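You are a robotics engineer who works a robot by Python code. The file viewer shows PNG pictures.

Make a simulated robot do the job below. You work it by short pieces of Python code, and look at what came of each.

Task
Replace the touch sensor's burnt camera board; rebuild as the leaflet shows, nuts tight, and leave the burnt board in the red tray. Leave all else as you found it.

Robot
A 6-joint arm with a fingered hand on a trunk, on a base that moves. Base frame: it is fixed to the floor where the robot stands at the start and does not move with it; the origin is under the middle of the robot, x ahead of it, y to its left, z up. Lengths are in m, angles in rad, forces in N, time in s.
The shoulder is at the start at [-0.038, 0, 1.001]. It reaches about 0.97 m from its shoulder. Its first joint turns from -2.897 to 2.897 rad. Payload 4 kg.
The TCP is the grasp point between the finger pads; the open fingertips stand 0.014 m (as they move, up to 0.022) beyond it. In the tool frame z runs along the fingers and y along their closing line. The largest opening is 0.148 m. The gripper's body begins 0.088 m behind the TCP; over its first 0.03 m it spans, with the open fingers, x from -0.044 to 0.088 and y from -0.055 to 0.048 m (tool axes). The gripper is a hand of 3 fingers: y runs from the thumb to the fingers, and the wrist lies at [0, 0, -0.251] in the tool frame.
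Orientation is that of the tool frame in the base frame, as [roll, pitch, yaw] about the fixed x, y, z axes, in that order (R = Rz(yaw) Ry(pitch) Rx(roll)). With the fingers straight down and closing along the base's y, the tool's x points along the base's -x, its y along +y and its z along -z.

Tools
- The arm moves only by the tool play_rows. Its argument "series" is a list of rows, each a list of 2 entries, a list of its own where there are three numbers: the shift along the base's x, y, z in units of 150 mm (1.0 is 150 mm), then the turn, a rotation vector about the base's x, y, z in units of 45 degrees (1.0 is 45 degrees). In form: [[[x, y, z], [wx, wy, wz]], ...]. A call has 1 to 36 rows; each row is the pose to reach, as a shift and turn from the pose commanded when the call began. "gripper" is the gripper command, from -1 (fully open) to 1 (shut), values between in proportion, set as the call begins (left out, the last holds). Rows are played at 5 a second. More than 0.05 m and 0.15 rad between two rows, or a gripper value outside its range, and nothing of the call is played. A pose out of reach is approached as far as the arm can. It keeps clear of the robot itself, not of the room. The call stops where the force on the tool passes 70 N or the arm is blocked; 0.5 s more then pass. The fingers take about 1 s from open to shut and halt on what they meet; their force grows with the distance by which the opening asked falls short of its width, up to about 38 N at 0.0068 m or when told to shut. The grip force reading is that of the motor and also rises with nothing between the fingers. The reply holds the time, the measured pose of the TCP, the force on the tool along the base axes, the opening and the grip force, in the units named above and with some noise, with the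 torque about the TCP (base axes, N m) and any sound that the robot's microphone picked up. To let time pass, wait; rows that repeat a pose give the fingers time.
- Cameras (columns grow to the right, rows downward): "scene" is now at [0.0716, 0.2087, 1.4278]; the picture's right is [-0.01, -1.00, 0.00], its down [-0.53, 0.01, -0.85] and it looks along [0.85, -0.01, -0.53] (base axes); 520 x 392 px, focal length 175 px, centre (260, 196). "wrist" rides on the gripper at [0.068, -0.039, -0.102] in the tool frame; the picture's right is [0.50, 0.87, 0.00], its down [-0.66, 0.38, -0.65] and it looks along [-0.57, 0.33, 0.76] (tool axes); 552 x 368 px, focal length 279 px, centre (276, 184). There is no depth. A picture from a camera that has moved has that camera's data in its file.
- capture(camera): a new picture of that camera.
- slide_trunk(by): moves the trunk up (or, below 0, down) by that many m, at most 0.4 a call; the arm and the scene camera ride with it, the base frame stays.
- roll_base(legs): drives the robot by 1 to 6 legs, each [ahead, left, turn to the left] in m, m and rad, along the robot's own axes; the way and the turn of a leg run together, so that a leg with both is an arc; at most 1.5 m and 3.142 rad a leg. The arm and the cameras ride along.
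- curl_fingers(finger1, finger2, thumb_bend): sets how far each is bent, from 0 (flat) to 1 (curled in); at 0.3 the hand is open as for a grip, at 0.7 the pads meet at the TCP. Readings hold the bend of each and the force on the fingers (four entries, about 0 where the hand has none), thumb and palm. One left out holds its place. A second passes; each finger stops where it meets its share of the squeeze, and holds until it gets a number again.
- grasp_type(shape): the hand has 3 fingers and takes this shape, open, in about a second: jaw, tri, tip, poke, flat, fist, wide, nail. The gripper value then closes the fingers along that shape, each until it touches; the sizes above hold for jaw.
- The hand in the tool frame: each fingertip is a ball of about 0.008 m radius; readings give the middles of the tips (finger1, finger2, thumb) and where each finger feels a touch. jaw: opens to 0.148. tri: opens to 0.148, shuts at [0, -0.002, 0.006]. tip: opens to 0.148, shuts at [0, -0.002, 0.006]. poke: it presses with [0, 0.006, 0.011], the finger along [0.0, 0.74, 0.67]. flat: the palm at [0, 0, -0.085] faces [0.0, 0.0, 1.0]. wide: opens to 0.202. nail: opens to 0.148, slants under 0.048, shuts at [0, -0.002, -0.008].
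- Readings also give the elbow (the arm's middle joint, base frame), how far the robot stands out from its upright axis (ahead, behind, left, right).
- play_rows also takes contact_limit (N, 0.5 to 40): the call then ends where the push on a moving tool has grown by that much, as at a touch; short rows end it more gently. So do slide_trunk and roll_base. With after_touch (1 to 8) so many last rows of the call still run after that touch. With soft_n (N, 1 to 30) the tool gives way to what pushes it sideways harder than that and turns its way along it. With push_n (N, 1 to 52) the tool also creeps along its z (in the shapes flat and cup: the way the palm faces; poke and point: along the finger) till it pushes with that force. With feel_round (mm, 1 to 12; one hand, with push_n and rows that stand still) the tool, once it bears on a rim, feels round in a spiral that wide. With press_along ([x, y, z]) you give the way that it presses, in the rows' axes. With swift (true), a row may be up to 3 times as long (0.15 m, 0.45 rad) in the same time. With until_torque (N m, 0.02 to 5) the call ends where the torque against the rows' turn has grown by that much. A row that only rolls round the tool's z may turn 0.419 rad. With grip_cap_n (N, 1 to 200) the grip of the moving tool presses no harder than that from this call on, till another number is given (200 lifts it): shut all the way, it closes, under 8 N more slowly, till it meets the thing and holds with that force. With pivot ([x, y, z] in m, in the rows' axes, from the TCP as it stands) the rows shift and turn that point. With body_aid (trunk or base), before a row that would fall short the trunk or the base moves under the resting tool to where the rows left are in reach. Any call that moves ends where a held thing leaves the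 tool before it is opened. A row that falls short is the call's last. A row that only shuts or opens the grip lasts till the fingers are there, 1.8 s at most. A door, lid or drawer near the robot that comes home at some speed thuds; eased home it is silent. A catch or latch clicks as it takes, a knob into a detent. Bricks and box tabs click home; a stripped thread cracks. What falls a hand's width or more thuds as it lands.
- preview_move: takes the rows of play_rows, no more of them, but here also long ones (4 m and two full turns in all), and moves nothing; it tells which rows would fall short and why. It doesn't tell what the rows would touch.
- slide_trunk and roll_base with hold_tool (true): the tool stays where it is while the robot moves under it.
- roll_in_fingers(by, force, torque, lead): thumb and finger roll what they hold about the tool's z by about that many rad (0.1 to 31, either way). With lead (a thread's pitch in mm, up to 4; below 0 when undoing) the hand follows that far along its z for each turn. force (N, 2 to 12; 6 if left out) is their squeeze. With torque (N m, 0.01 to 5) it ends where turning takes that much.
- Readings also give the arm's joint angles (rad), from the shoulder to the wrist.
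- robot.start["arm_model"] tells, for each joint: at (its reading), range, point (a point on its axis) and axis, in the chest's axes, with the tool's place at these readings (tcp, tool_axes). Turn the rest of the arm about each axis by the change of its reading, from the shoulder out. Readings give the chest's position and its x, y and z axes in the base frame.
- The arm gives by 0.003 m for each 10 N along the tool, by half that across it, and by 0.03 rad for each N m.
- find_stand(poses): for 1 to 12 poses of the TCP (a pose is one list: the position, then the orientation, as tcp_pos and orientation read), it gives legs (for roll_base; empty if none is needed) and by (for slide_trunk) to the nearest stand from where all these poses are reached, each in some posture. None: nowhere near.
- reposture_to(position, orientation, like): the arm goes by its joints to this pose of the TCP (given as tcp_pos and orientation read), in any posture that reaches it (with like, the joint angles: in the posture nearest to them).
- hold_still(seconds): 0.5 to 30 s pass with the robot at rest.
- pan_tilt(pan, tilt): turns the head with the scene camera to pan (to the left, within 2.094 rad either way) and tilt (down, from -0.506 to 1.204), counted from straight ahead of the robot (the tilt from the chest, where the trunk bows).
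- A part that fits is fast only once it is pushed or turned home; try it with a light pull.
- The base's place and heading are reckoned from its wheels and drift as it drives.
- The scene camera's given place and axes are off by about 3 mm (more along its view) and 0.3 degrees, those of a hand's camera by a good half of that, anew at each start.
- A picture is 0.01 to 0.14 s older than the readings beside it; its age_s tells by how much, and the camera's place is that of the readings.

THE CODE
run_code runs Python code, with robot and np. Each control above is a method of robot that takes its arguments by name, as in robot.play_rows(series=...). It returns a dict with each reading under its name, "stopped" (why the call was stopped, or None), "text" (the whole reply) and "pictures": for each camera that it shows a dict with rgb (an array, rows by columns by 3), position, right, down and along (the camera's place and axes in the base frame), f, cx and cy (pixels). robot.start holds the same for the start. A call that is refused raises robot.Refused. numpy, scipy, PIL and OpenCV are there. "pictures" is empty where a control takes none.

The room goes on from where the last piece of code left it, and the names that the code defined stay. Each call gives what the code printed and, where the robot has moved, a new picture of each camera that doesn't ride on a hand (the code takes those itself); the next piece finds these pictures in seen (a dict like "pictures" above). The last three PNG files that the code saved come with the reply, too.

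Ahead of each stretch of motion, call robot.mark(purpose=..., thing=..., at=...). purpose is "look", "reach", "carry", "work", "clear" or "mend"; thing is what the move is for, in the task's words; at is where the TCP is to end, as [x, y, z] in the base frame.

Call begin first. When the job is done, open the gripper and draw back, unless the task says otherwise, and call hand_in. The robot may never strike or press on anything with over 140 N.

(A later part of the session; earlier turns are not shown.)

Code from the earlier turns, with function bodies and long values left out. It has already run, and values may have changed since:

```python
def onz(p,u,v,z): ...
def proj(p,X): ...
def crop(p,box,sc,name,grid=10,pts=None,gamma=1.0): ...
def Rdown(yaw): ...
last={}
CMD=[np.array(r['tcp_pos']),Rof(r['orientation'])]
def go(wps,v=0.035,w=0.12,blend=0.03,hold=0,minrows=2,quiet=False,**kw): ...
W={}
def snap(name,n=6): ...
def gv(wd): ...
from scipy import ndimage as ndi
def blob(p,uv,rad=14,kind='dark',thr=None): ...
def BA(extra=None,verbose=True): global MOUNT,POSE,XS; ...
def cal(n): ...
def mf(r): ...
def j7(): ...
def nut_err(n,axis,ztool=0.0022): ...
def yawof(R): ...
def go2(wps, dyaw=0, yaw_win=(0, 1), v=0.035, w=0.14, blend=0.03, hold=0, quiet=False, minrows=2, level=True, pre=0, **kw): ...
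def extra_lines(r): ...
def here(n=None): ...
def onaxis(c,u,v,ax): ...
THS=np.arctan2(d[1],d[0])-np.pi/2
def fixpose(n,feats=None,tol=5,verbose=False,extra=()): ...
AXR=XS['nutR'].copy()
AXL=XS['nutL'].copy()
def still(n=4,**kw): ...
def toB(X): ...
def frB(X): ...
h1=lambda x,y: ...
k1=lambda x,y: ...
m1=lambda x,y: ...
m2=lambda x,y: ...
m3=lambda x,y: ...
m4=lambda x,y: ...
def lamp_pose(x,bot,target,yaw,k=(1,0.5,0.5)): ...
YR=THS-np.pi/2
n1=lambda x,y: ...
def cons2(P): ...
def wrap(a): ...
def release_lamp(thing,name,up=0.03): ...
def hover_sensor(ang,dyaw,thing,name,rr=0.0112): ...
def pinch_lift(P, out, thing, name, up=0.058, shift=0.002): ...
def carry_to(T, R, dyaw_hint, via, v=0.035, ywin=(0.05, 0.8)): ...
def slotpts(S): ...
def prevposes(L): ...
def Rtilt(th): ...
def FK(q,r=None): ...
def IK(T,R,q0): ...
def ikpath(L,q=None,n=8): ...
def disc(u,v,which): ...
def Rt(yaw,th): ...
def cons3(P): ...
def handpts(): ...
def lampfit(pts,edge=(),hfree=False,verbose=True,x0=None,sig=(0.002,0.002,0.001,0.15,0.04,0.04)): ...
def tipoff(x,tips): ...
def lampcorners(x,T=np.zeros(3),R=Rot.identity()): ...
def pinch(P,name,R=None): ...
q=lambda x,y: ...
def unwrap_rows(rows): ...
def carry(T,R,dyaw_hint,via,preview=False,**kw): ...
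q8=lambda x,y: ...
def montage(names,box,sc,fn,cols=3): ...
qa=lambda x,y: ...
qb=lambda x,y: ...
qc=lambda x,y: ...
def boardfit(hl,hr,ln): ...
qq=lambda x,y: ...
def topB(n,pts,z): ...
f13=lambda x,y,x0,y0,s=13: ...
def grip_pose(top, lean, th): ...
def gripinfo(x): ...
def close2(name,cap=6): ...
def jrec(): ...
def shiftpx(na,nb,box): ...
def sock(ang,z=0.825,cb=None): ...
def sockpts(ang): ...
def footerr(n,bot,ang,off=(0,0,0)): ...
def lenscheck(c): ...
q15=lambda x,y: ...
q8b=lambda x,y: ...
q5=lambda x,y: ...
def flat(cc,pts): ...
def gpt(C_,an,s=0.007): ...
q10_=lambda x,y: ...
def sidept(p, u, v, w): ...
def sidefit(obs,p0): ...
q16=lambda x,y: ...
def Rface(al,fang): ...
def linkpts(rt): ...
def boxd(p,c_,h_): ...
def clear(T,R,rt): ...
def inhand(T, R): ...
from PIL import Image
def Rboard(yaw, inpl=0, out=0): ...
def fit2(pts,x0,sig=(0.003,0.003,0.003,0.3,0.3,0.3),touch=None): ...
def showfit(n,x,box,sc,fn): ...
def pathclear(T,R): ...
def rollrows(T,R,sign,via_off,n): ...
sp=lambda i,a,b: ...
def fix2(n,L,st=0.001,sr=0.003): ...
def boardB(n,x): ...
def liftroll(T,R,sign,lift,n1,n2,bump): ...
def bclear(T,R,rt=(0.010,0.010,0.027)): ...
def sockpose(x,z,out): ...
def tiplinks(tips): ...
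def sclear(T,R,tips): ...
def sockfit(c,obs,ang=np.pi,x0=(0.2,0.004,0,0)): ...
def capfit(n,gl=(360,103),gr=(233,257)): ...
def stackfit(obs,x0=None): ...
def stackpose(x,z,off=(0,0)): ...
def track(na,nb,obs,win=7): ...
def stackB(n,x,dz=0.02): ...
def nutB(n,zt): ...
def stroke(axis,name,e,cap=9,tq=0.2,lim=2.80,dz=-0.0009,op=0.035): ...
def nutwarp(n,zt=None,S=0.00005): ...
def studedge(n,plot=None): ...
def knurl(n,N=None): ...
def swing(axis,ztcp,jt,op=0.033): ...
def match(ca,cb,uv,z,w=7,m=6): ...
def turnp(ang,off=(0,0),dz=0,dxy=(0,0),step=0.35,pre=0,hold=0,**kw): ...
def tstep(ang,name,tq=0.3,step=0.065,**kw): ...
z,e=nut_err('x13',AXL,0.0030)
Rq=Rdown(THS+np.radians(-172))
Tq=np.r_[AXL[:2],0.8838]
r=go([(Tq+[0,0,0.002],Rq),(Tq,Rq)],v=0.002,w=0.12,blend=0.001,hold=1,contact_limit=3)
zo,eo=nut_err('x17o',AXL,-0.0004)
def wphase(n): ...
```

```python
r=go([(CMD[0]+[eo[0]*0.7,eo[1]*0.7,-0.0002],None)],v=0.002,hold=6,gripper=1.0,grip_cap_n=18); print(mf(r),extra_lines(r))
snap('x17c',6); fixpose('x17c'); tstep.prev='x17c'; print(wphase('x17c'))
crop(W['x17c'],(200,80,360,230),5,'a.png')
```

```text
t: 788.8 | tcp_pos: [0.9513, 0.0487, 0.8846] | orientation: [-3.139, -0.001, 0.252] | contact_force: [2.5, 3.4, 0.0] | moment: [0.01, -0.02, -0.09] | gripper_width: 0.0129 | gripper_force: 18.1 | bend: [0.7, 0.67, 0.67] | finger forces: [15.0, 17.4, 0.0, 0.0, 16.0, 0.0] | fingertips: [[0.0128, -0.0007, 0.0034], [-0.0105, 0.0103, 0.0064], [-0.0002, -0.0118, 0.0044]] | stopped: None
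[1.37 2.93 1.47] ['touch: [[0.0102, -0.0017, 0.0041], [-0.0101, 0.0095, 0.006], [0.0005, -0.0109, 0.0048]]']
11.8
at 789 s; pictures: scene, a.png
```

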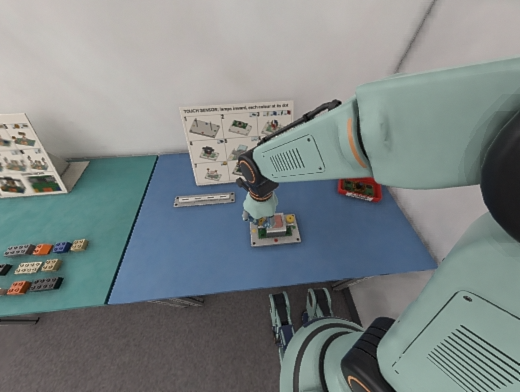

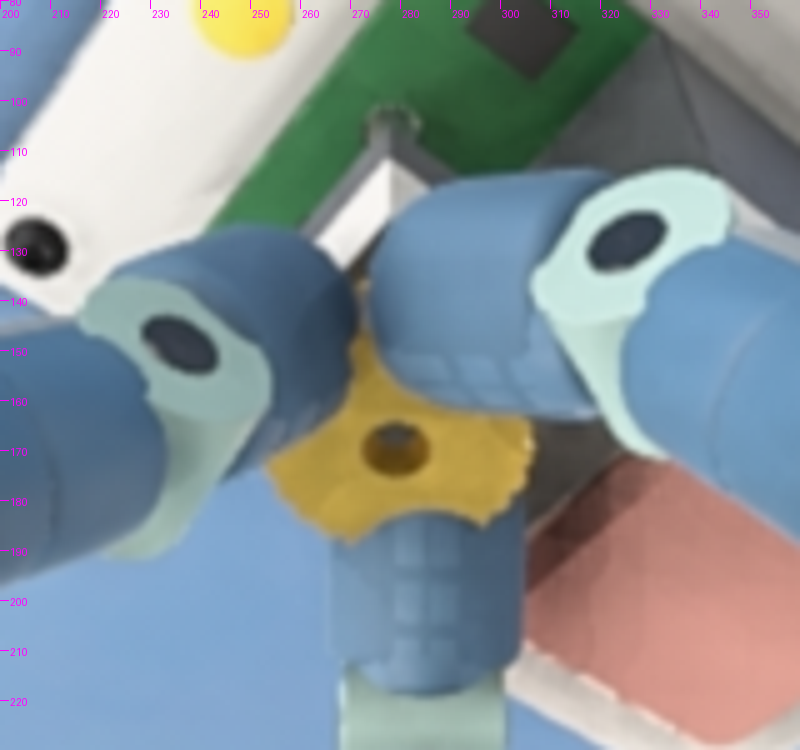

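```python
r=tstep(0.36,'x18',tq=0.48,step=0.12); print(wphase('x18'))
crop(W['x18'],(200,80,360,230),5,'a.png')
```

```text
t 790.0 j7 2.384 F [-1.   4.7  0.7] M [0.08, 0.01, 0.03] w 0.0121 [15.8, 17.4, 0.0, 0.1, 18.2, 0.0] [3.14, 0.006] None []
  hand turned -20.5 deg, knurl phase moved -3.7 edge 0.37 [[0.0119, -0.0056, 0.0016], [-0.0067, 0.014, 0.0056], [-0.0002, -0.0118, 0.0044]]
10.0
at 790 s; pictures: scene, a.png
```

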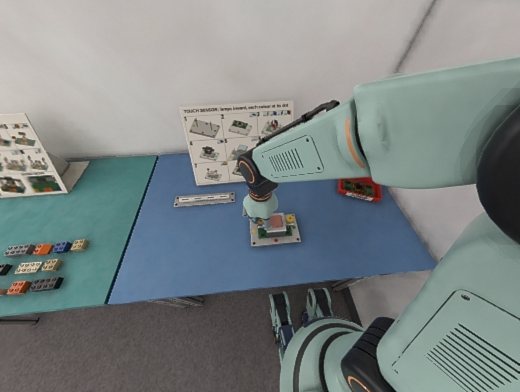

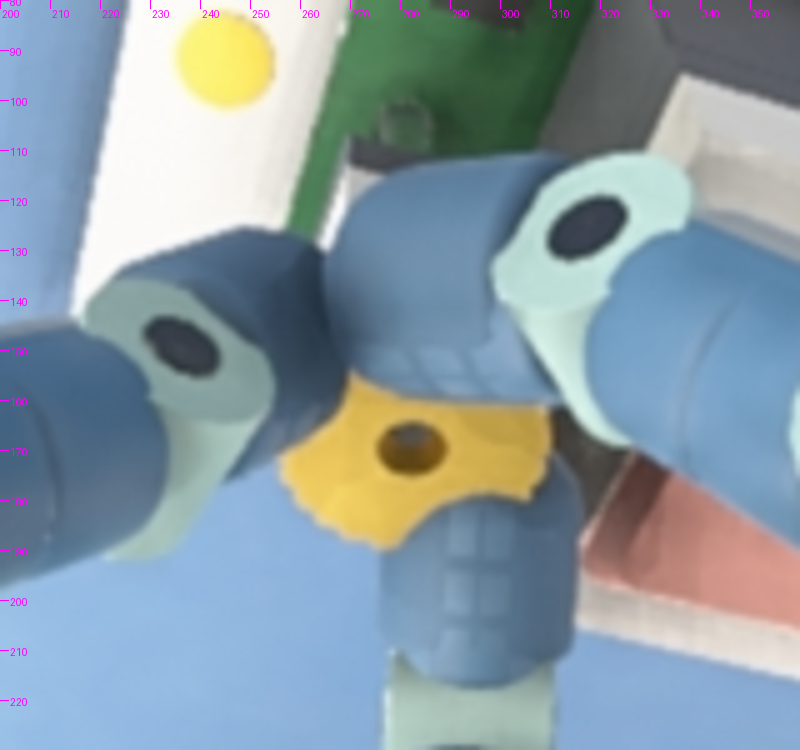

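```python
here('x18')
r=still(2,gripper=gv(0.033))
Rq=Rdown(THS+np.radians(-170)); Tq=np.r_[AXL[:2],0.8842]
r=go([(Tq,Rq)],v=0.002,w=0.12,hold=1); print(extra_lines(r))
snap('x19o',8); zo,eo=nut_err('x19o',AXL,0); here('x19o'); print(' open: nut top %.4f'%zo,'err',(eo*1000).round(2),toB(CMD[0]),studedge('x19o'),wphase('x19o'))
r=go([(CMD[0]+[eo[0]*0.7,eo[1]*0.7,0.8842-CMD[0][2]],None)],v=0.002,hold=5,gripper=gv(0.0165),grip_cap_n=30); print(mf(r),extra_lines(r))
snap('x19c',6); fixpose('x19c'); tstep.prev='x19c'; print(wphase('x19c'))
crop(W['x19c'],(200,80,360,230),5,'a.png')
```

```text
t: 791.8 | tcp_pos: [0.9497, 0.0501, 0.883] | orientation: [3.138, 0.004, -0.105] | contact_force: [0.3, 0.3, 0.9] | moment: [-0.03, -0.05, 0.0] | gripper_width: 0.0324 | gripper_force: 0.0 | bend: [0.61, 0.61, 0.62] | finger forces: [0.0, 0.0, 0.0, 0.1, 0.0, 0.0] | fingertips: [[0.0219, 0.0116, 0.006], [-0.0209, 0.013, 0.005], [0.0003, -0.0249, 0.0061]] | stopped: None
  F [-0.22  0.54  0.63] []
t: 793.3 | tcp_pos: [0.9501, 0.0469, 0.8841] | orientation: [-3.138, -0.007, 0.288] | contact_force: [0.2, -0.3, 0.4] | moment: [0.01, -0.01, 0.01] | gripper_width: 0.0329 | gripper_force: 0.1 | bend: [0.61, 0.61, 0.62] | finger forces: [0.0, 0.0, 0.1, 0.1, 0.0, 0.0] | fingertips: [[0.0219, 0.0116, 0.006], [-0.0205, 0.0123, 0.006], [0.0003, -0.0249, 0.0061]] | stopped: None
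[]
 open: nut top 0.8841 err [-0.34  1.3  -0.61] [0.0001 0.0464 0.8847] (np.float64(0.4), np.float64(0.21), np.float64(0.77)) 8.4
t: 795.7 | tcp_pos: [0.9488, 0.0471, 0.8837] | orientation: [-3.139, -0.007, 0.285] | contact_force: [0.1, -0.2, -0.8] | moment: [0.03, 0.04, -0.08] | gripper_width: 0.0223 | gripper_force: 29.9 | bend: [0.66, 0.66, 0.64] | finger forces: [23.6, 24.5, 0.1, 0.0, 28.8, 0.0] | fingertips: [[0.0132, 0.0109, 0.0042], [-0.0142, 0.008, 0.0048], [0.0005, -0.0171, 0.0053]] | stopped: None
[0.68 0.38 0.13] ['touch: [[0.0107, 0.006, 0.0039], [-0.01, 0.0061, 0.0047], [-0.0002, -0.0133, 0.0047]]']
8.6
at 796 s; pictures: scene, a.png
```

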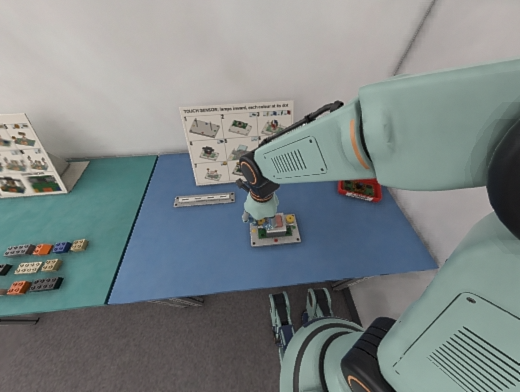

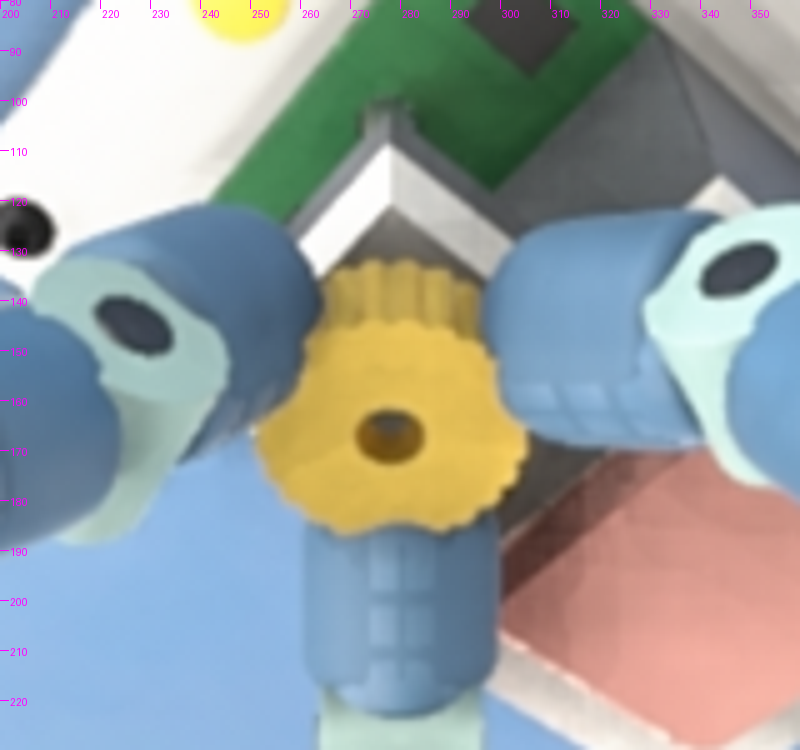

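```python
r=tstep(0.6,'x20',tq=0.38,step=0.04); print(wphase('x20')); print(r['text'][-300:])
crop(W['x20'],(200,80,360,230),5,'a.png')
```

```text
t 801.5 j7 2.583 F [-2.8 -3.8 -0.6] M [0.03, -0.01, 0.28] w 0.022 [22.2, 28.4, 0.0, 0.0, 32.2, 0.1] [-3.139, -0.006] None []
  hand turned -33.5 deg, knurl phase moved 3.5 edge 0.17 [[0.0127, 0.009, 0.0036], [-0.0132, 0.0074, 0.004], [0.0007, -0.0181, 0.0049]]
1.7
585]
trunk travel left (down, up): [-0.148, 0.169]
robot x, y, heading: [0.6594, -0.164, 0.121]
stands out: [0.422, 0.316, 0.341, 0.26]
chest position: [0.5895, -0.174, 1.0048]
chest axes: [[0.9736, 0.1162, -0.1966], [-0.1184, 0.993, 0.0002], [0.1953, 0.0231, 0.9805]]
head pan, tilt: [-0.101, 0.951]
at 802 s; pictures: scene, a.png
```

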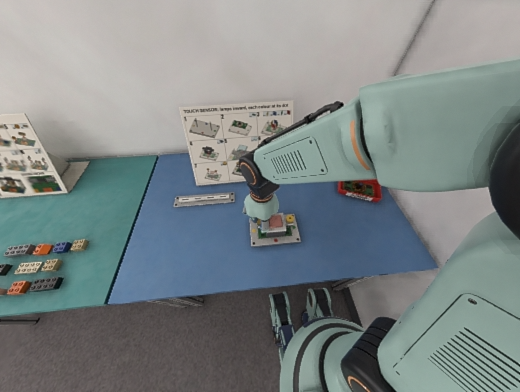

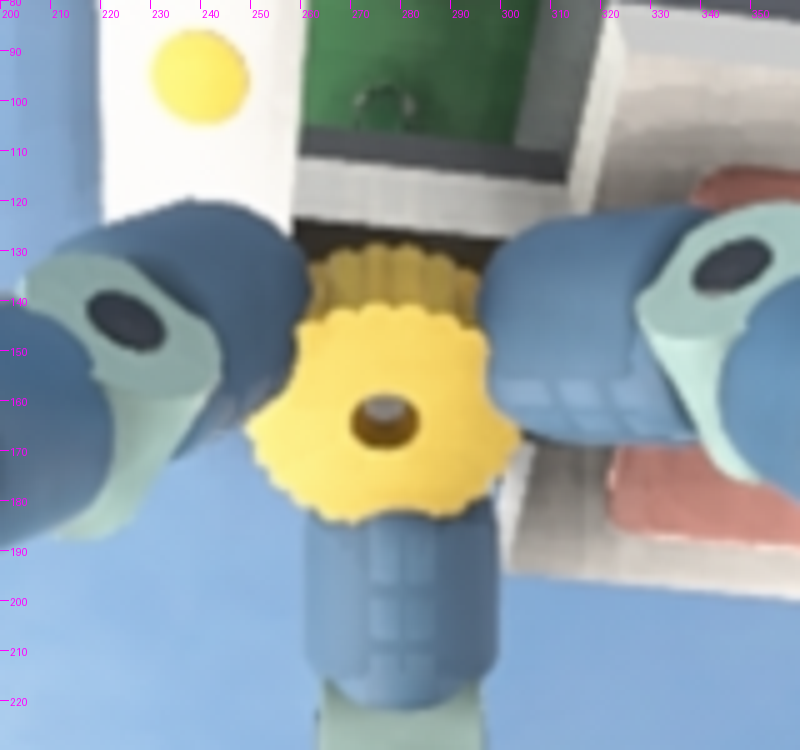

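```python
def bite(axis,psi,name,z=0.8843,op=0.0165):
    here(tstep.prev)
    r=still(1,gripper=gv(0.033))
    Rq=Rdown(THS+np.radians(psi)); Tq=np.r_[axis[:2],z]
    r=go([(Tq,Rq)],v=0.003,w=0.14,hold=1,quiet=True)
    return grip(axis,name,z,op)
def grip(axis,name,z=0.8843,op=0.0165):
    snap(name+'o',8); zo,eo=nut_err(name+'o',axis,0); here(name+'o'); print(' open: nut top %.4f'%zo,'err',(eo*1000).round(2),toB(CMD[0]),studedge(name+'o'),wphase(name+'o'),j7())
    r=go([(CMD[0]+[eo[0]*0.8,eo[1]*0.8,z-CMD[0][2]],None)],v=0.002,hold=4,gripper=gv(op),grip_cap_n=30); print(mf(r),extra_lines(r))
    snap(name+'c',6); fixpose(name+'c'); tstep.prev=name+'c'; return r
r=bite(AXL,-150,'x21')
m0=r['moment'][2]; print(m0)
```

```text
t: 804.1 | tcp_pos: [0.9481, 0.0467, 0.8825] | orientation: [-3.139, -0.005, -0.31] | contact_force: [1.0, -0.8, 2.8] | moment: [-0.08, -0.05, 0.03] | gripper_width: 0.0328 | gripper_force: 0.0 | bend: [0.62, 0.62, 0.61] | finger forces: [0.1, 0.0, 0.0, 0.1, 0.1, 0.0] | fingertips: [[0.0215, 0.012, 0.0048], [-0.0205, 0.0117, 0.0051], [-0.0004, -0.024, 0.0055]] | stopped: None
  F [-0.34 -0.3   0.51] []
 open: nut top 0.8842 err [-1.39  0.1  -0.77] [0.0013 0.0475 0.885 ] (np.float64(0.61), np.float64(0.16), np.float64(0.65)) 2.7 1.653
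t: 808.0 | tcp_pos: [0.9504, 0.0479, 0.883] | orientation: [-3.139, 0.004, 0.617] | contact_force: [1.7, -2.0, -0.6] | moment: [-0.03, -0.03, -0.03] | gripper_width: 0.0237 | gripper_force: 29.7 | bend: [0.67, 0.66, 0.64] | finger forces: [23.6, 25.8, 0.0, 0.0, 27.4, 0.0] | fingertips: [[0.0134, 0.0088, 0.0041], [-0.0143, 0.01, 0.0049], [0.0, -0.0171, 0.0037]] | stopped: None
[ 1.51 -2.32  0.04] ['touch: [[0.0099, 0.0053, 0.0041], [-0.0103, 0.007, 0.0048], [0.0, -0.0118, 0.0046]]']
-0.03
at 808 s; pictures: scene
```

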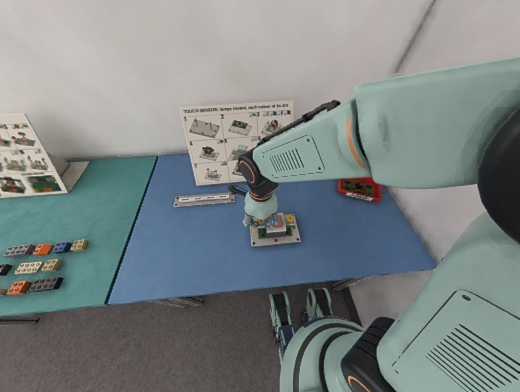

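```python
r=tstep(1.1,'x22',tq=0.41,step=0.06); print(wphase('x22'))
crop(W['x22'],(200,80,360,230),5,'a.png')
```

```text
t 811.8 j7 2.171 F [ 0.2 -2.7 -0.2] M [0.03, 0.0, 0.41] w 0.0233 [21.6, 31.3, 0.1, 0.0, 33.9, 0.0] [3.141, 0.003] stopped in row 11: the torque grew by the amount asked; the commanded pose is now the measured one []
  hand turned -29.3 deg, knurl phase moved 1.6 edge 0.32 [[0.0134, 0.0088, 0.0041], [-0.0115, 0.0102, 0.0035], [0.0, -0.0183, 0.0054]]
2.1
at 812 s; pictures: scene, a.png
```

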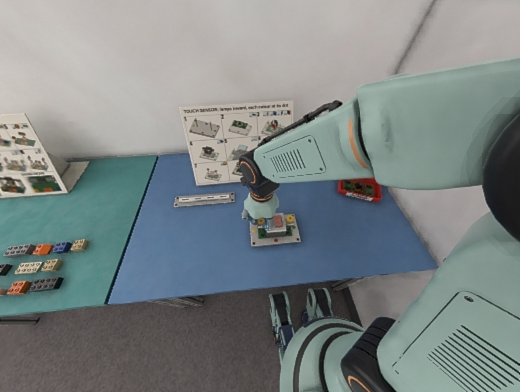

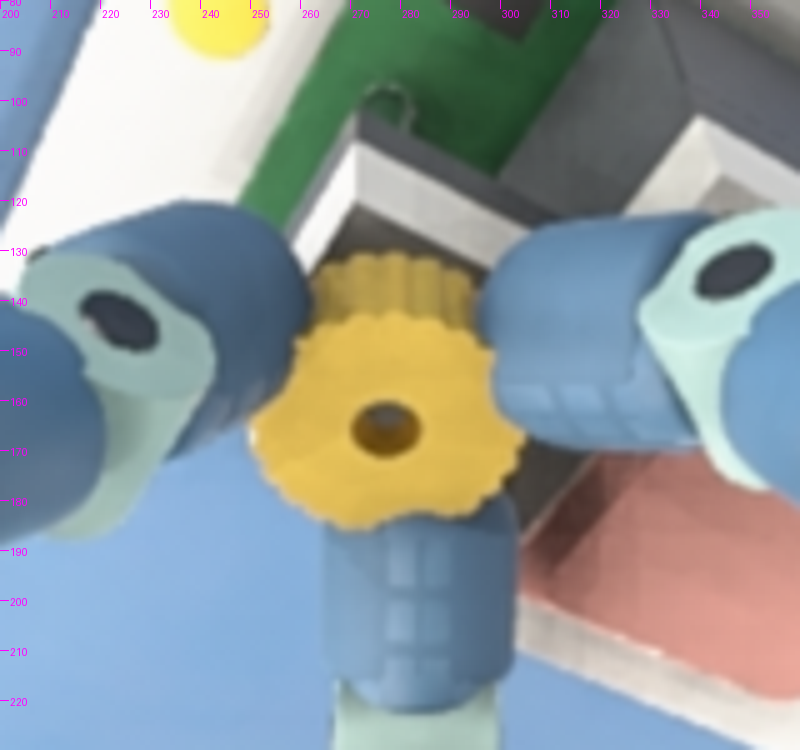

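```python
here('x22')
robot.mark(purpose='clear',thing='second knurled nut',at=list(CMD[0]+[0,0,0.022]))
r=go([(CMD[0]+[0,0,0.0008],None)],v=0.002,hold=1,gripper=gv(0.033),quiet=True)
snap('x23',6); fixpose('x23'); here('x23'); print(wphase('x23'),last['gripper_width'],last['finger forces'])
Tq=np.r_[AXR[:2],0.8862]
robot.mark(purpose='reach',thing='first knurled nut',at=list(Tq))
r=go2([np.r_[CMD[0][:2],0.911],np.r_[AXR[:2],0.911],np.r_[AXR[:2],0.9]],dyaw=wrap(THS+np.radians(-95)-yawof(CMD[1])),yaw_win=(0.15,0.85),v=0.02,blend=0.016,hold=1)
snap('y1',8); c=fixpose('y1',verbose=True); here('y1'); print(toB(CMD[0]))
b=blob(c,proj(c,np.r_[AXR[:2],0.8843]),rad=12); print(toB(onz(c,*b[0],0.8843)))
Image.fromarray(W['y1']['rgb']).resize((1104,736),Image.LANCZOS).save('w.png')
```

```text
2.7 0.0319 [0.0, 0.1, 0.0, 0.0, 0.0, 0.0]
t: 816.7 | tcp_pos: [0.9607, -0.0467, 0.8995] | orientation: [3.139, 0.003, 1.599] | contact_force: [-0.1, -0.1, -0.4] | moment: [-0.03, 0.03, -0.01] | gripper_width: 0.0313 | gripper_force: 0.1 | bend: [0.61, 0.61, 0.62] | finger forces: [0.1, 0.1, 0.0, 0.0, 0.0, 0.1] | fingertips: [[0.021, 0.0121, 0.0052], [-0.0202, 0.0123, 0.0061], [0.0002, -0.024, 0.0057]] | stopped: None
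  j7 0.391 F [-0.1 -0.1 -0.4] []
  fix y1 ['sFR'] [-0.1741 -0.2268  0.1173 -0.2085  0.1791  0.0333] 0.2 [ 0.9607 -0.0473  0.8994] [3.1396 0.0025 1.5992]
[ 0.0004 -0.0477  0.8994]
[-0.0001 -0.048   0.8843]
at 817 s; pictures: scene, w.png
```

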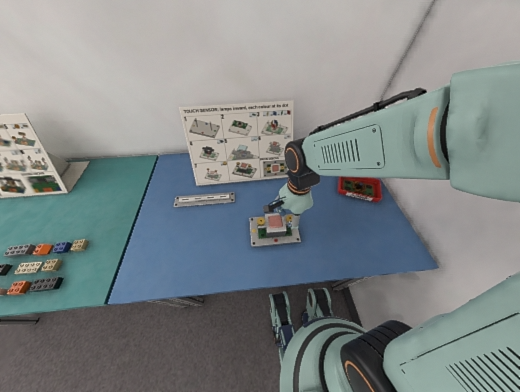

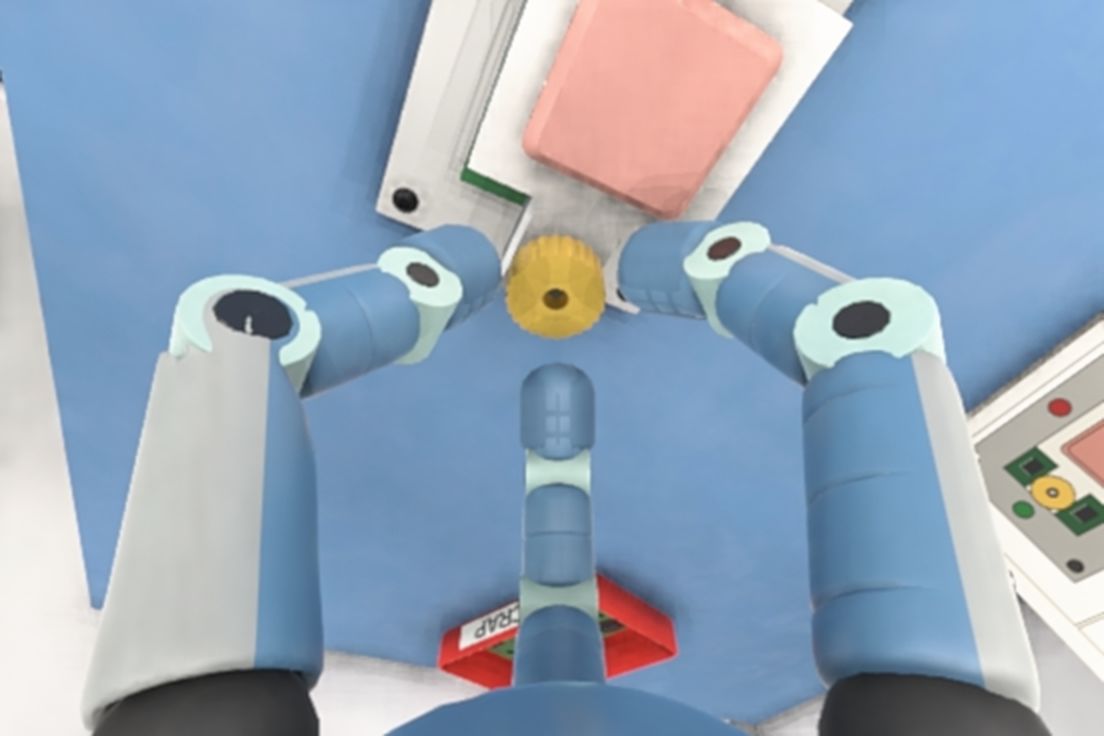

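```python
r=go([(np.r_[AXR[:2],0.8848],Rdown(yawof(CMD[1])))],v=0.005,hold=1,contact_limit=3,quiet=True)
robot.mark(purpose='work',thing='first knurled nut',at=list(np.r_[AXR[:2],0.8843]))
r=grip(AXR,'y2',z=0.8845)
m0=r['moment'][2]; print(m0)
crop(W['y2c'],(200,80,360,230),5,'a.png')
```

```text
open: nut top 0.8844 err [-0.16 -0.01 -1.34] [ 0.0002 -0.0481  0.8858] (np.float64(0.54), np.float64(0.25), np.float64(0.66)) 1.8 0.391
t: 820.4 | tcp_pos: [0.9621, -0.047, 0.8828] | orientation: [3.139, 0.003, 1.597] | contact_force: [2.3, -0.1, -0.3] | moment: [-0.02, -0.03, 0.05] | gripper_width: 0.0212 | gripper_force: 26.0 | bend: [0.66, 0.66, 0.64] | finger forces: [22.3, 22.9, 0.0, 0.0, 23.5, 0.0] | fingertips: [[0.0133, 0.0098, 0.0049], [-0.0131, 0.0084, 0.0045], [-0.0005, -0.016, 0.0048]] | stopped: None
[ 0.94 -0.21 -0.06] ['touch: [[0.0095, 0.0056, 0.0054], [-0.011, 0.0062, 0.0053], [0.0003, -0.0122, 0.0052]]']
0.05
at 820 s; pictures: scene, a.png
```

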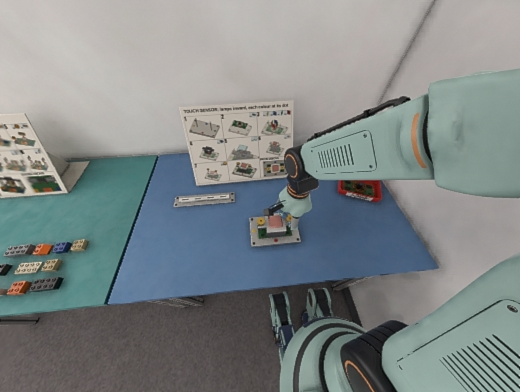

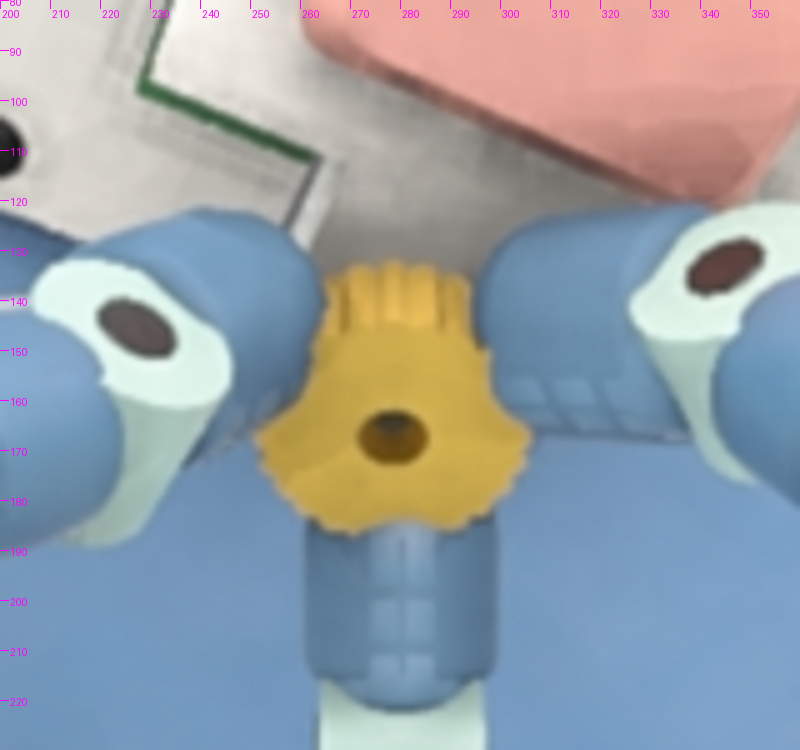

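```python
r=tstep(1.9,'y3',tq=0.35,step=0.065,dz=-0.0001); print(wphase('y3'))
crop(W['y3'],(200,80,360,230),5,'a.png')
```

```text
t 827.9 j7 2.278 F [5.7 9.3 2.2] M [0.11, 0.03, 0.12] w 0.0178 [9.6, 12.1, 0.0, 0.1, 4.9, 0.0] [-3.132, -0.001] None []
  hand turned -108.8 deg, knurl phase moved 1.6 edge -1.1 [[0.0166, 0.0076, 0.0064], [-0.008, -0.0099, -0.0022], [0.0001, -0.0125, 0.0045]]
11.8
at 828 s; pictures: scene, a.png
```

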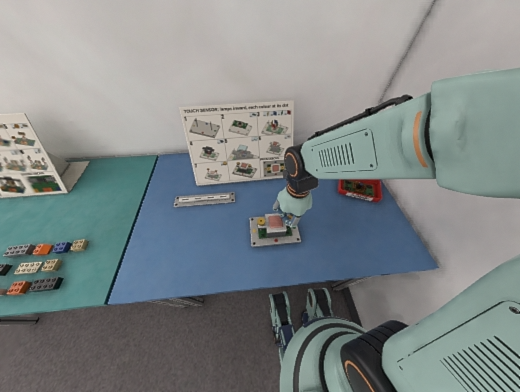

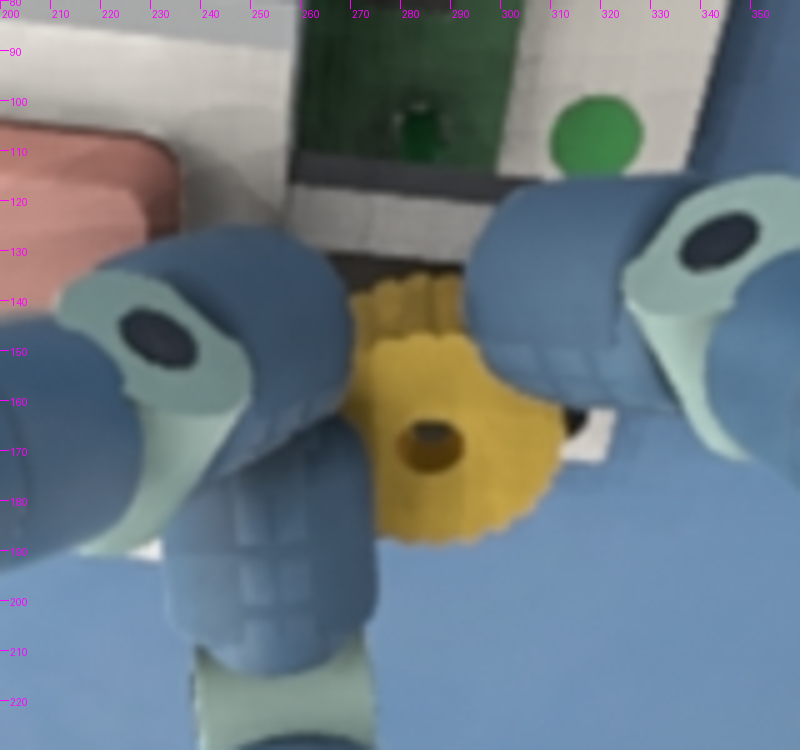

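```python
here('y3')
robot.mark(purpose='mend',thing='first knurled nut',at=list(np.r_[AXR[:2],0.8845]))
r=go([(np.r_[AXR[:2],0.8872],None)],v=0.003,hold=1,gripper=gv(0.033),quiet=True); print(r['fingertips'],r['finger forces'])
snap('y4',6); fixpose('y4'); here('y4'); print(toB(CMD[0]),wphase('y4'),studedge('y4'))
r=go2([np.r_[AXR[:2],0.8872],np.r_[AXR[:2],0.8850]],dyaw=wrap(THS+np.radians(-100)-yawof(CMD[1])),yaw_win=(0,0.45),v=0.002,w=0.14,blend=0.0005,hold=1)
snap('y5o',8); zo,eo=nut_err('y5o',AXR,0); here('y5o'); print(' open: nut top %.4f'%zo,'err',(eo*1000).round(2),toB(CMD[0]),studedge('y5o'),wphase('y5o'),j7())
montage(['y2o','y5o'],(180,20,420,230),3.3,'a.png',cols=2)
```

```text
[[0.0211, 0.0119, 0.006], [-0.0202, 0.012, 0.0064], [0.0002, -0.024, 0.0062]] [0.0, 0.1, 0.0, 0.0, 0.1, 0.0]
[-0.0026 -0.0517  0.885 ] 3.8 (np.float64(0.25), np.float64(0.14), np.float64(0.93))
t: 833.3 | tcp_pos: [0.963, -0.0472, 0.8852] | orientation: [-3.142, 0.0, 1.508] | contact_force: [0.1, -0.5, -0.1] | moment: [-0.01, 0.03, -0.03] | gripper_width: 0.0338 | gripper_force: 0.1 | bend: [0.61, 0.61, 0.61] | finger forces: [0.1, 0.0, 0.0, 0.0, 0.1, 0.0] | fingertips: [[0.0211, 0.0119, 0.006], [-0.0202, 0.012, 0.0064], [-0.0001, -0.0255, 0.0064]] | stopped: None
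  j7 0.473 F [ 0.1 -0.5 -0.1] []
 open: nut top 0.8846 err [-1.66 -0.09 -1.35] [ 0.0017 -0.0482  0.886 ] (np.float64(0.48), np.float64(0.22), np.float64(0.69)) 3.8 0.473
at 833 s; pictures: scene, a.png
```

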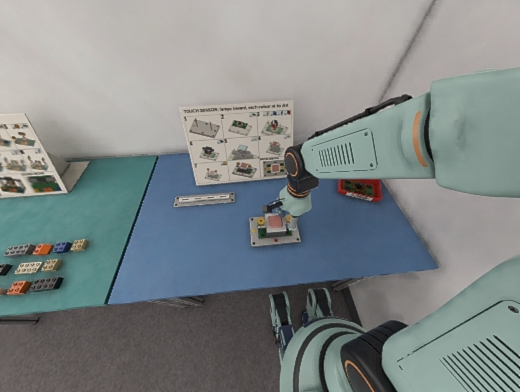

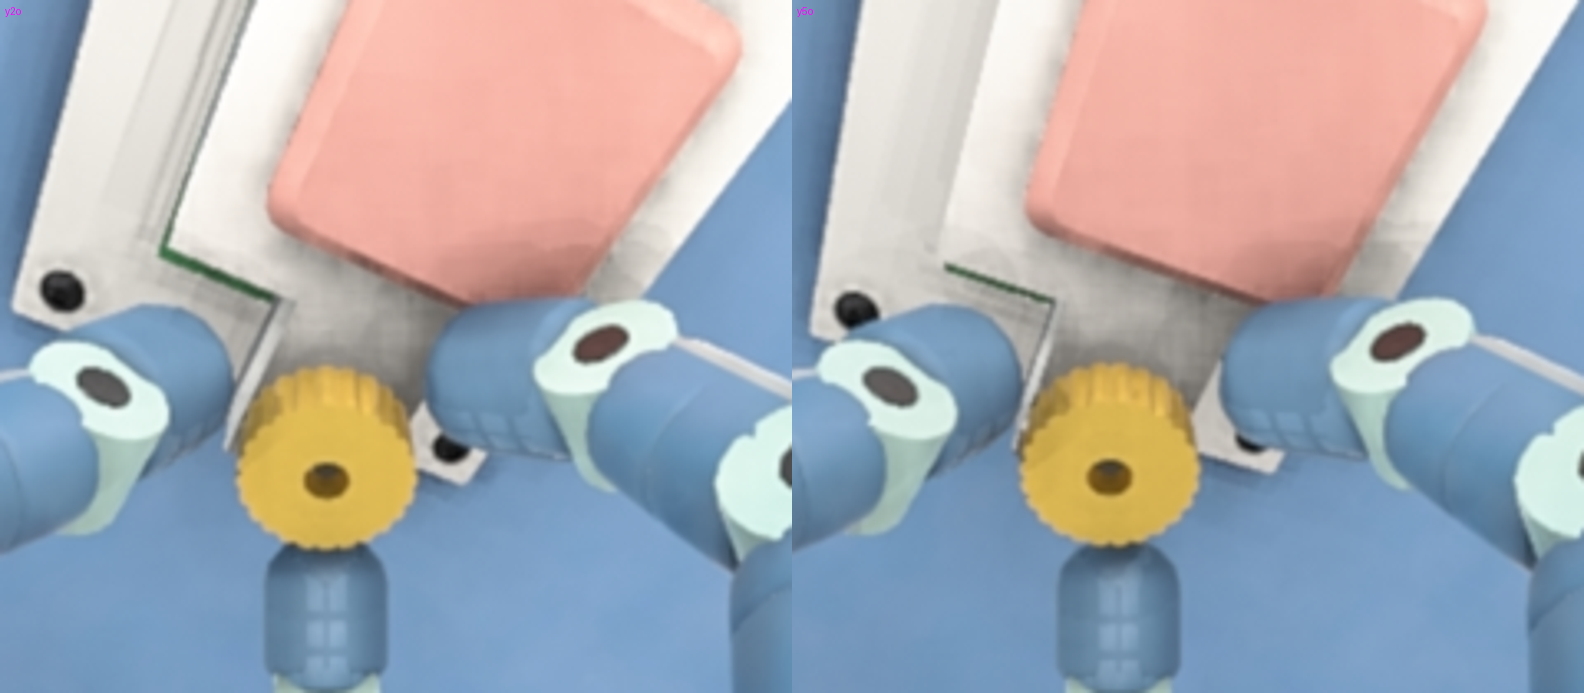

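```python
robot.mark(purpose='work',thing='first knurled nut',at=list(np.r_[AXR[:2],0.8843]))
r=go([(CMD[0]+[eo[0]*0.8,eo[1]*0.8,0.8845-CMD[0][2]],None)],v=0.002,hold=4,gripper=gv(0.016),grip_cap_n=30); print(mf(r),extra_lines(r))
snap('y5c',6); fixpose('y5c'); tstep.prev='y5c'; m0=r['moment'][2]; print(toB(POSE['y5c'][0]))
tp=np.array(r['fingertips']); rad=np.hypot(tp[:,0],tp[:,1]); print(rad)
if rad.min()>0.0148 and tp[:,2].min()>0.003:
    r=tstep(0.62,'y6',tq=float(0.385-m0),step=0.06); print(wphase('y6'))
    crop(W['y6'],(200,80,360,230),5,'a.png')
```

```text
t: 835.3 | tcp_pos: [0.9611, -0.0473, 0.8826] | orientation: [3.14, 0.0, 1.508] | contact_force: [1.2, 0.5, -0.2] | moment: [-0.02, -0.03, -0.06] | gripper_width: 0.0245 | gripper_force: 21.3 | bend: [0.66, 0.65, 0.64] | finger forces: [17.5, 19.1, 0.0, 0.0, 16.5, 0.0] | fingertips: [[0.0148, 0.0078, 0.0037], [-0.0146, 0.0077, 0.0052], [-0.0002, -0.0173, 0.0037]] | stopped: None
[ 1.31 -0.67 -0.02] ['touch: [[0.011, 0.0062, 0.0041], [-0.0112, 0.0071, 0.005], [-0.0003, -0.0121, 0.0033]]']
[-0.0004 -0.0484  0.8829]
[0.0167 0.0165 0.0173]
t 839.0 j7 1.082 F [3.3 5.7 0. ] M [-0.02, -0.01, 0.35] w 0.0233 [26.2, 33.2, 0.1, 0.1, 25.4, 0.0] [-3.141, -0.002] None []
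  hand turned -34.8 deg, knurl phase moved -0.3 edge 0.5 [[0.0138, 0.0069, 0.0037], [-0.0152, 0.0097, 0.0049], [0.0009, -0.016, 0.0044]]
14.6
at 839 s; pictures: scene, a.png
```

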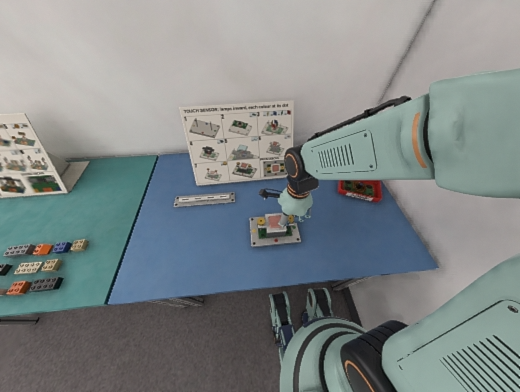

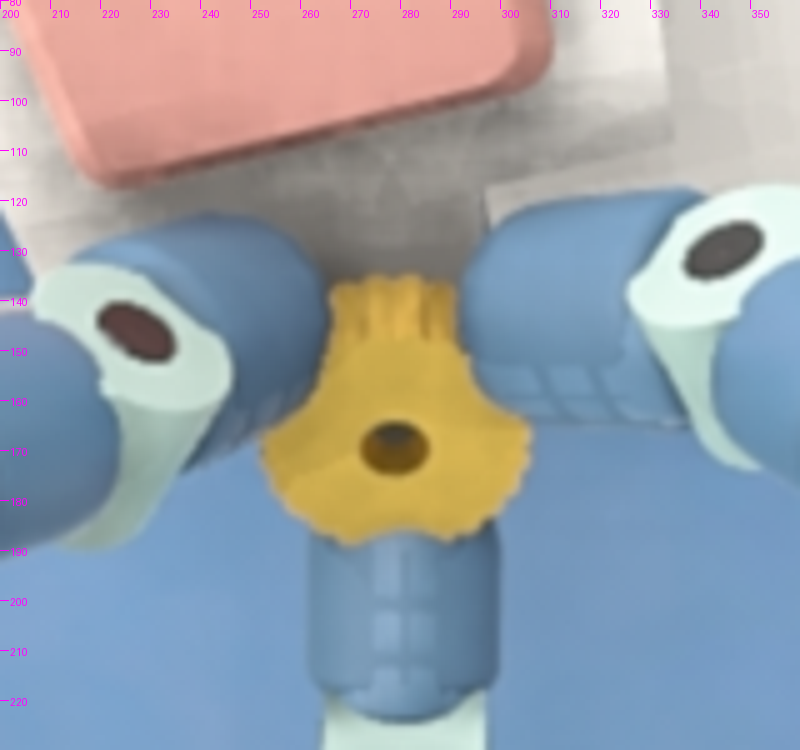

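```python
r=tstep(0.15,'y7',tq=0.10,step=0.04); print(wphase('y7'))
```

```text
t 840.5 j7 1.234 F [2.3 4.9 0.8] M [-0.03, -0.03, 0.42] w 0.0234 [25.4, 33.3, 0.0, 0.1, 27.0, 0.1] [3.14, -0.002] None []
  hand turned -8.7 deg, knurl phase moved 0.3 edge 0.41 [[0.0138, 0.0079, 0.0038], [-0.0159, 0.009, 0.0051], [0.0009, -0.016, 0.0044]]
5.5
at 840 s; pictures: scene
```

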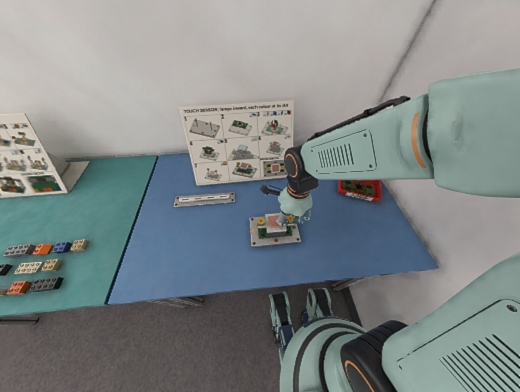

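```python
here('y7')
robot.mark(purpose='clear',thing='first knurled nut',at=list(frB([-0.01,-0.02,0.95])))
r=go([(CMD[0]+[0,0,0.001],None)],v=0.002,hold=1,gripper=gv(0.034),quiet=True); print(r['finger forces'],r['gripper_width'])
snap('y8',6); fixpose('y8'); here('y8'); print(wphase('y8'))
r=go([(CMD[0]+[0,0,0.03],None)],v=0.015,quiet=True)
r=go2([frB([-0.01,-0.02,0.95])],dyaw=wrap(YR-yawof(CMD[1])),v=0.02,hold=1,gripper=-1.0)
snap('z1',12); c=fixpose('z1',verbose=True); here('z1')
Image.fromarray(W['z1']['rgb']).resize((1104,736),Image.LANCZOS).save('w.png')
u,v=proj(c,frB([0,0,0.85])); crop(c,(max(int(u-110),0),max(int(v-110),0),int(u+110),int(v+110)),4.5,'a.png',grid=0,pts=[frB([a*0.031,b*0.031,0.8695]) for a in(-1,1) for b in(-1,1)]+[np.r_[AXL[:2],0.8843],np.r_[AXR[:2],0.8843]])
```

```text
[21.1, 14.1, 0.1, 0.0, 0.0, 0.0] 0.0525
13.3
t: 853.7 | tcp_pos: [0.9448, -0.0189, 0.9422] | orientation: [-3.14, 0.006, 1.683] | contact_force: [0.7, -0.2, 0.3] | moment: [-0.01, 0.0, 0.0] | gripper_width: 0.1469 | gripper_force: 0.1 | bend: [0.3, 0.3, 0.3] | finger forces: [0.1, 0.0, 0.0, 0.0, 0.0, 0.0] | fingertips: [[0.0716, 0.0415, 0.0067], [-0.0703, 0.0412, 0.006], [-0.0002, -0.0822, 0.0054]] | stopped: None
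  j7 0.417 F [ 0.7 -0.2  0.3] []
  fix z1 ['sFR', 'sBR', 'red'] [-0.1023  0.2276  0.1524  0.1355 -0.0964 -0.2699] 0.6 [ 0.9446 -0.019   0.9425] [-3.1398  0.0058  1.6841]
at 854 s; pictures: scene, w.png, a.png
```

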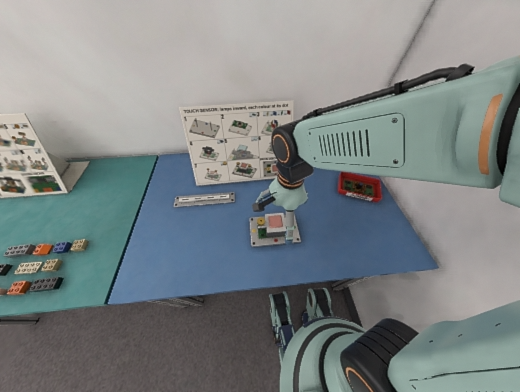

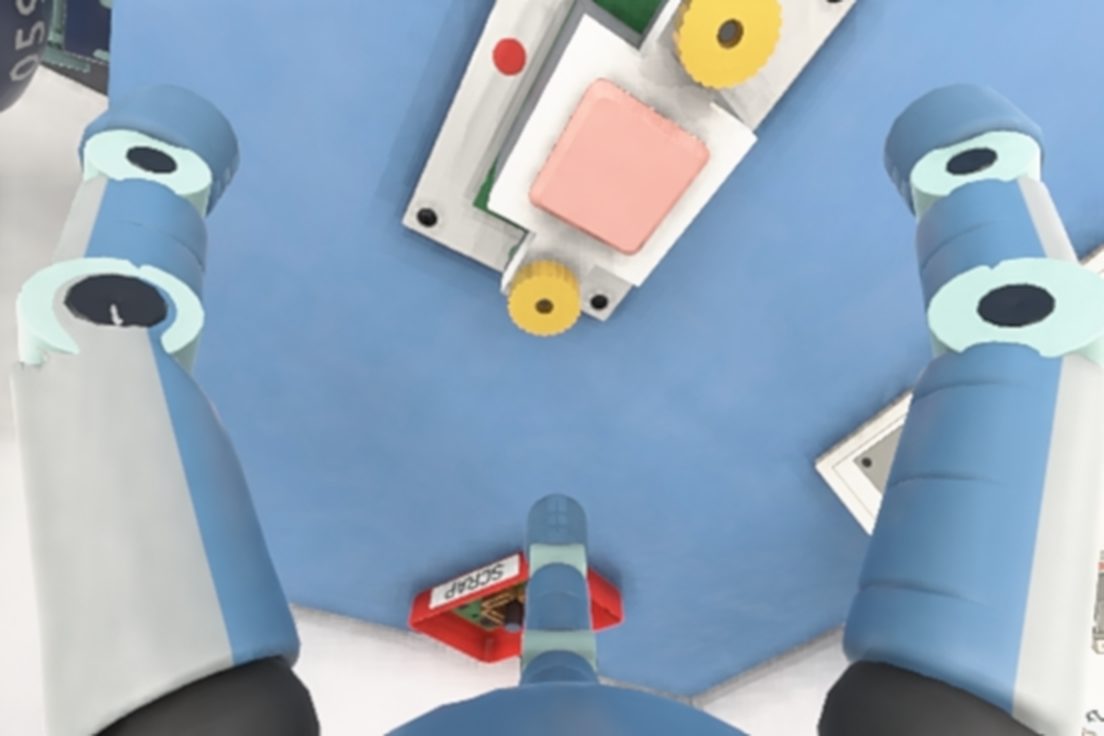

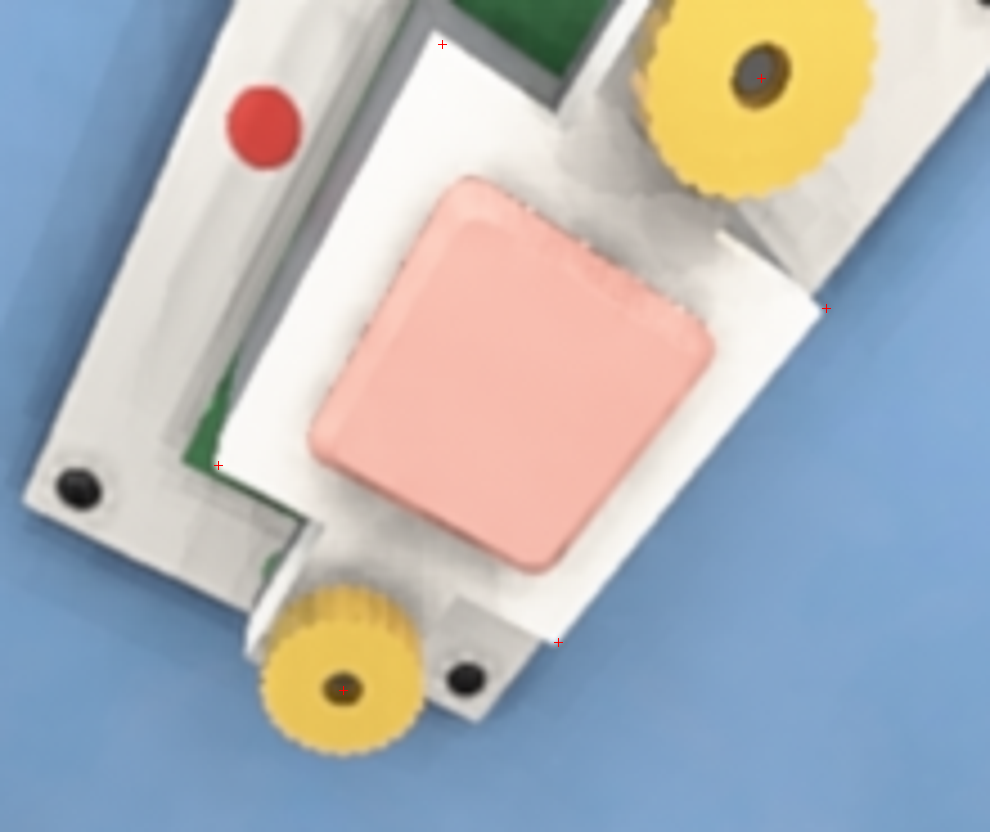

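```python
print(W['y7']['tcp'],W['y8']['tcp'],W['y8']['tips'],toB(POSE['y7'][0]),toB(POSE['y8'][0]),POSE['y8'][1].as_euler('xyz'),POSE['y7'][1].as_euler('xyz'))
montage(['y7','y8'],(130,20,430,300),2.6,'a.png',cols=2)
def wphase2(n,axis,arc=None):
    c=cal(n); b=blob(c,proj(c,np.r_[axis[:2],0.8843]),rad=12)[0]; X0=onz(c,*b,0.8843)
    th=np.radians(np.arange(0,360,0.5)); im=c['rgb'].astype(float); y=im[...,0]-im[...,2]; vs=[]
    for r_ in np.linspace(0.0120,0.0130,6):
        uv=np.array([proj(c,X0+[r_*np.cos(t),r_*np.sin(t),0]) for t in th]); vs.append(ndi.map_coordinates(y,[uv[:,1]-0.5,uv[:,0]-0.5],order=3,mode='nearest'))
    v=np.mean(vs,0); v=v-ndi.gaussian_filter1d(v,16,mode='wrap'); z=(v*np.exp(-24j*th)).mean()
    return round((np.degrees(-np.angle(z))/24)%15,1),round(abs(z),1)
for n in['y1','y2o','y4','y5o','y5c','y6','y7','y8','z1']: print(n,wphase2(n,AXR),wphase(n) if n not in('y1','z1') else None)
for n in['x21o','x22','x23','z1']: print(n,wphase2(n,AXL))
```

```text
[ 0.9624 -0.0466  0.8836] [ 0.9643 -0.0505  0.8926] [[ 0.0064  0.001   0.0022]
 [-0.015   0.006   0.0061]
 [ 0.     -0.0534  0.0073]] [ 0.0011 -0.0469  0.8839] [ 0.0025 -0.051   0.8925] [ 3.1355 -0.0054  0.7407] [ 3.1396 -0.0017  0.7494]
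y1 (np.float64(1.9), np.float64(2.5)) None
y2o (np.float64(1.9), np.float64(3.1)) 1.8
y4 (np.float64(3.8), np.float64(4.4)) 3.8
y5o (np.float64(3.7), np.float64(3.4)) 3.8
y5c (np.float64(4.0), np.float64(2.6)) 4.0
y6 (np.float64(0.4), np.float64(2.4)) 14.6
y7 (np.float64(6.1), np.float64(3.1)) 5.5
y8 (np.float64(10.4), np.float64(0.4)) 13.3
z1 (np.float64(6.4), np.float64(1.0)) None
x21o (np.float64(2.9), np.float64(2.9))
x22 (np.float64(2.0), np.float64(3.2))
x23 (np.float64(2.8), np.float64(3.8))
z1 (np.float64(3.1), np.float64(3.2))
at 854 s; pictures: a.png
```

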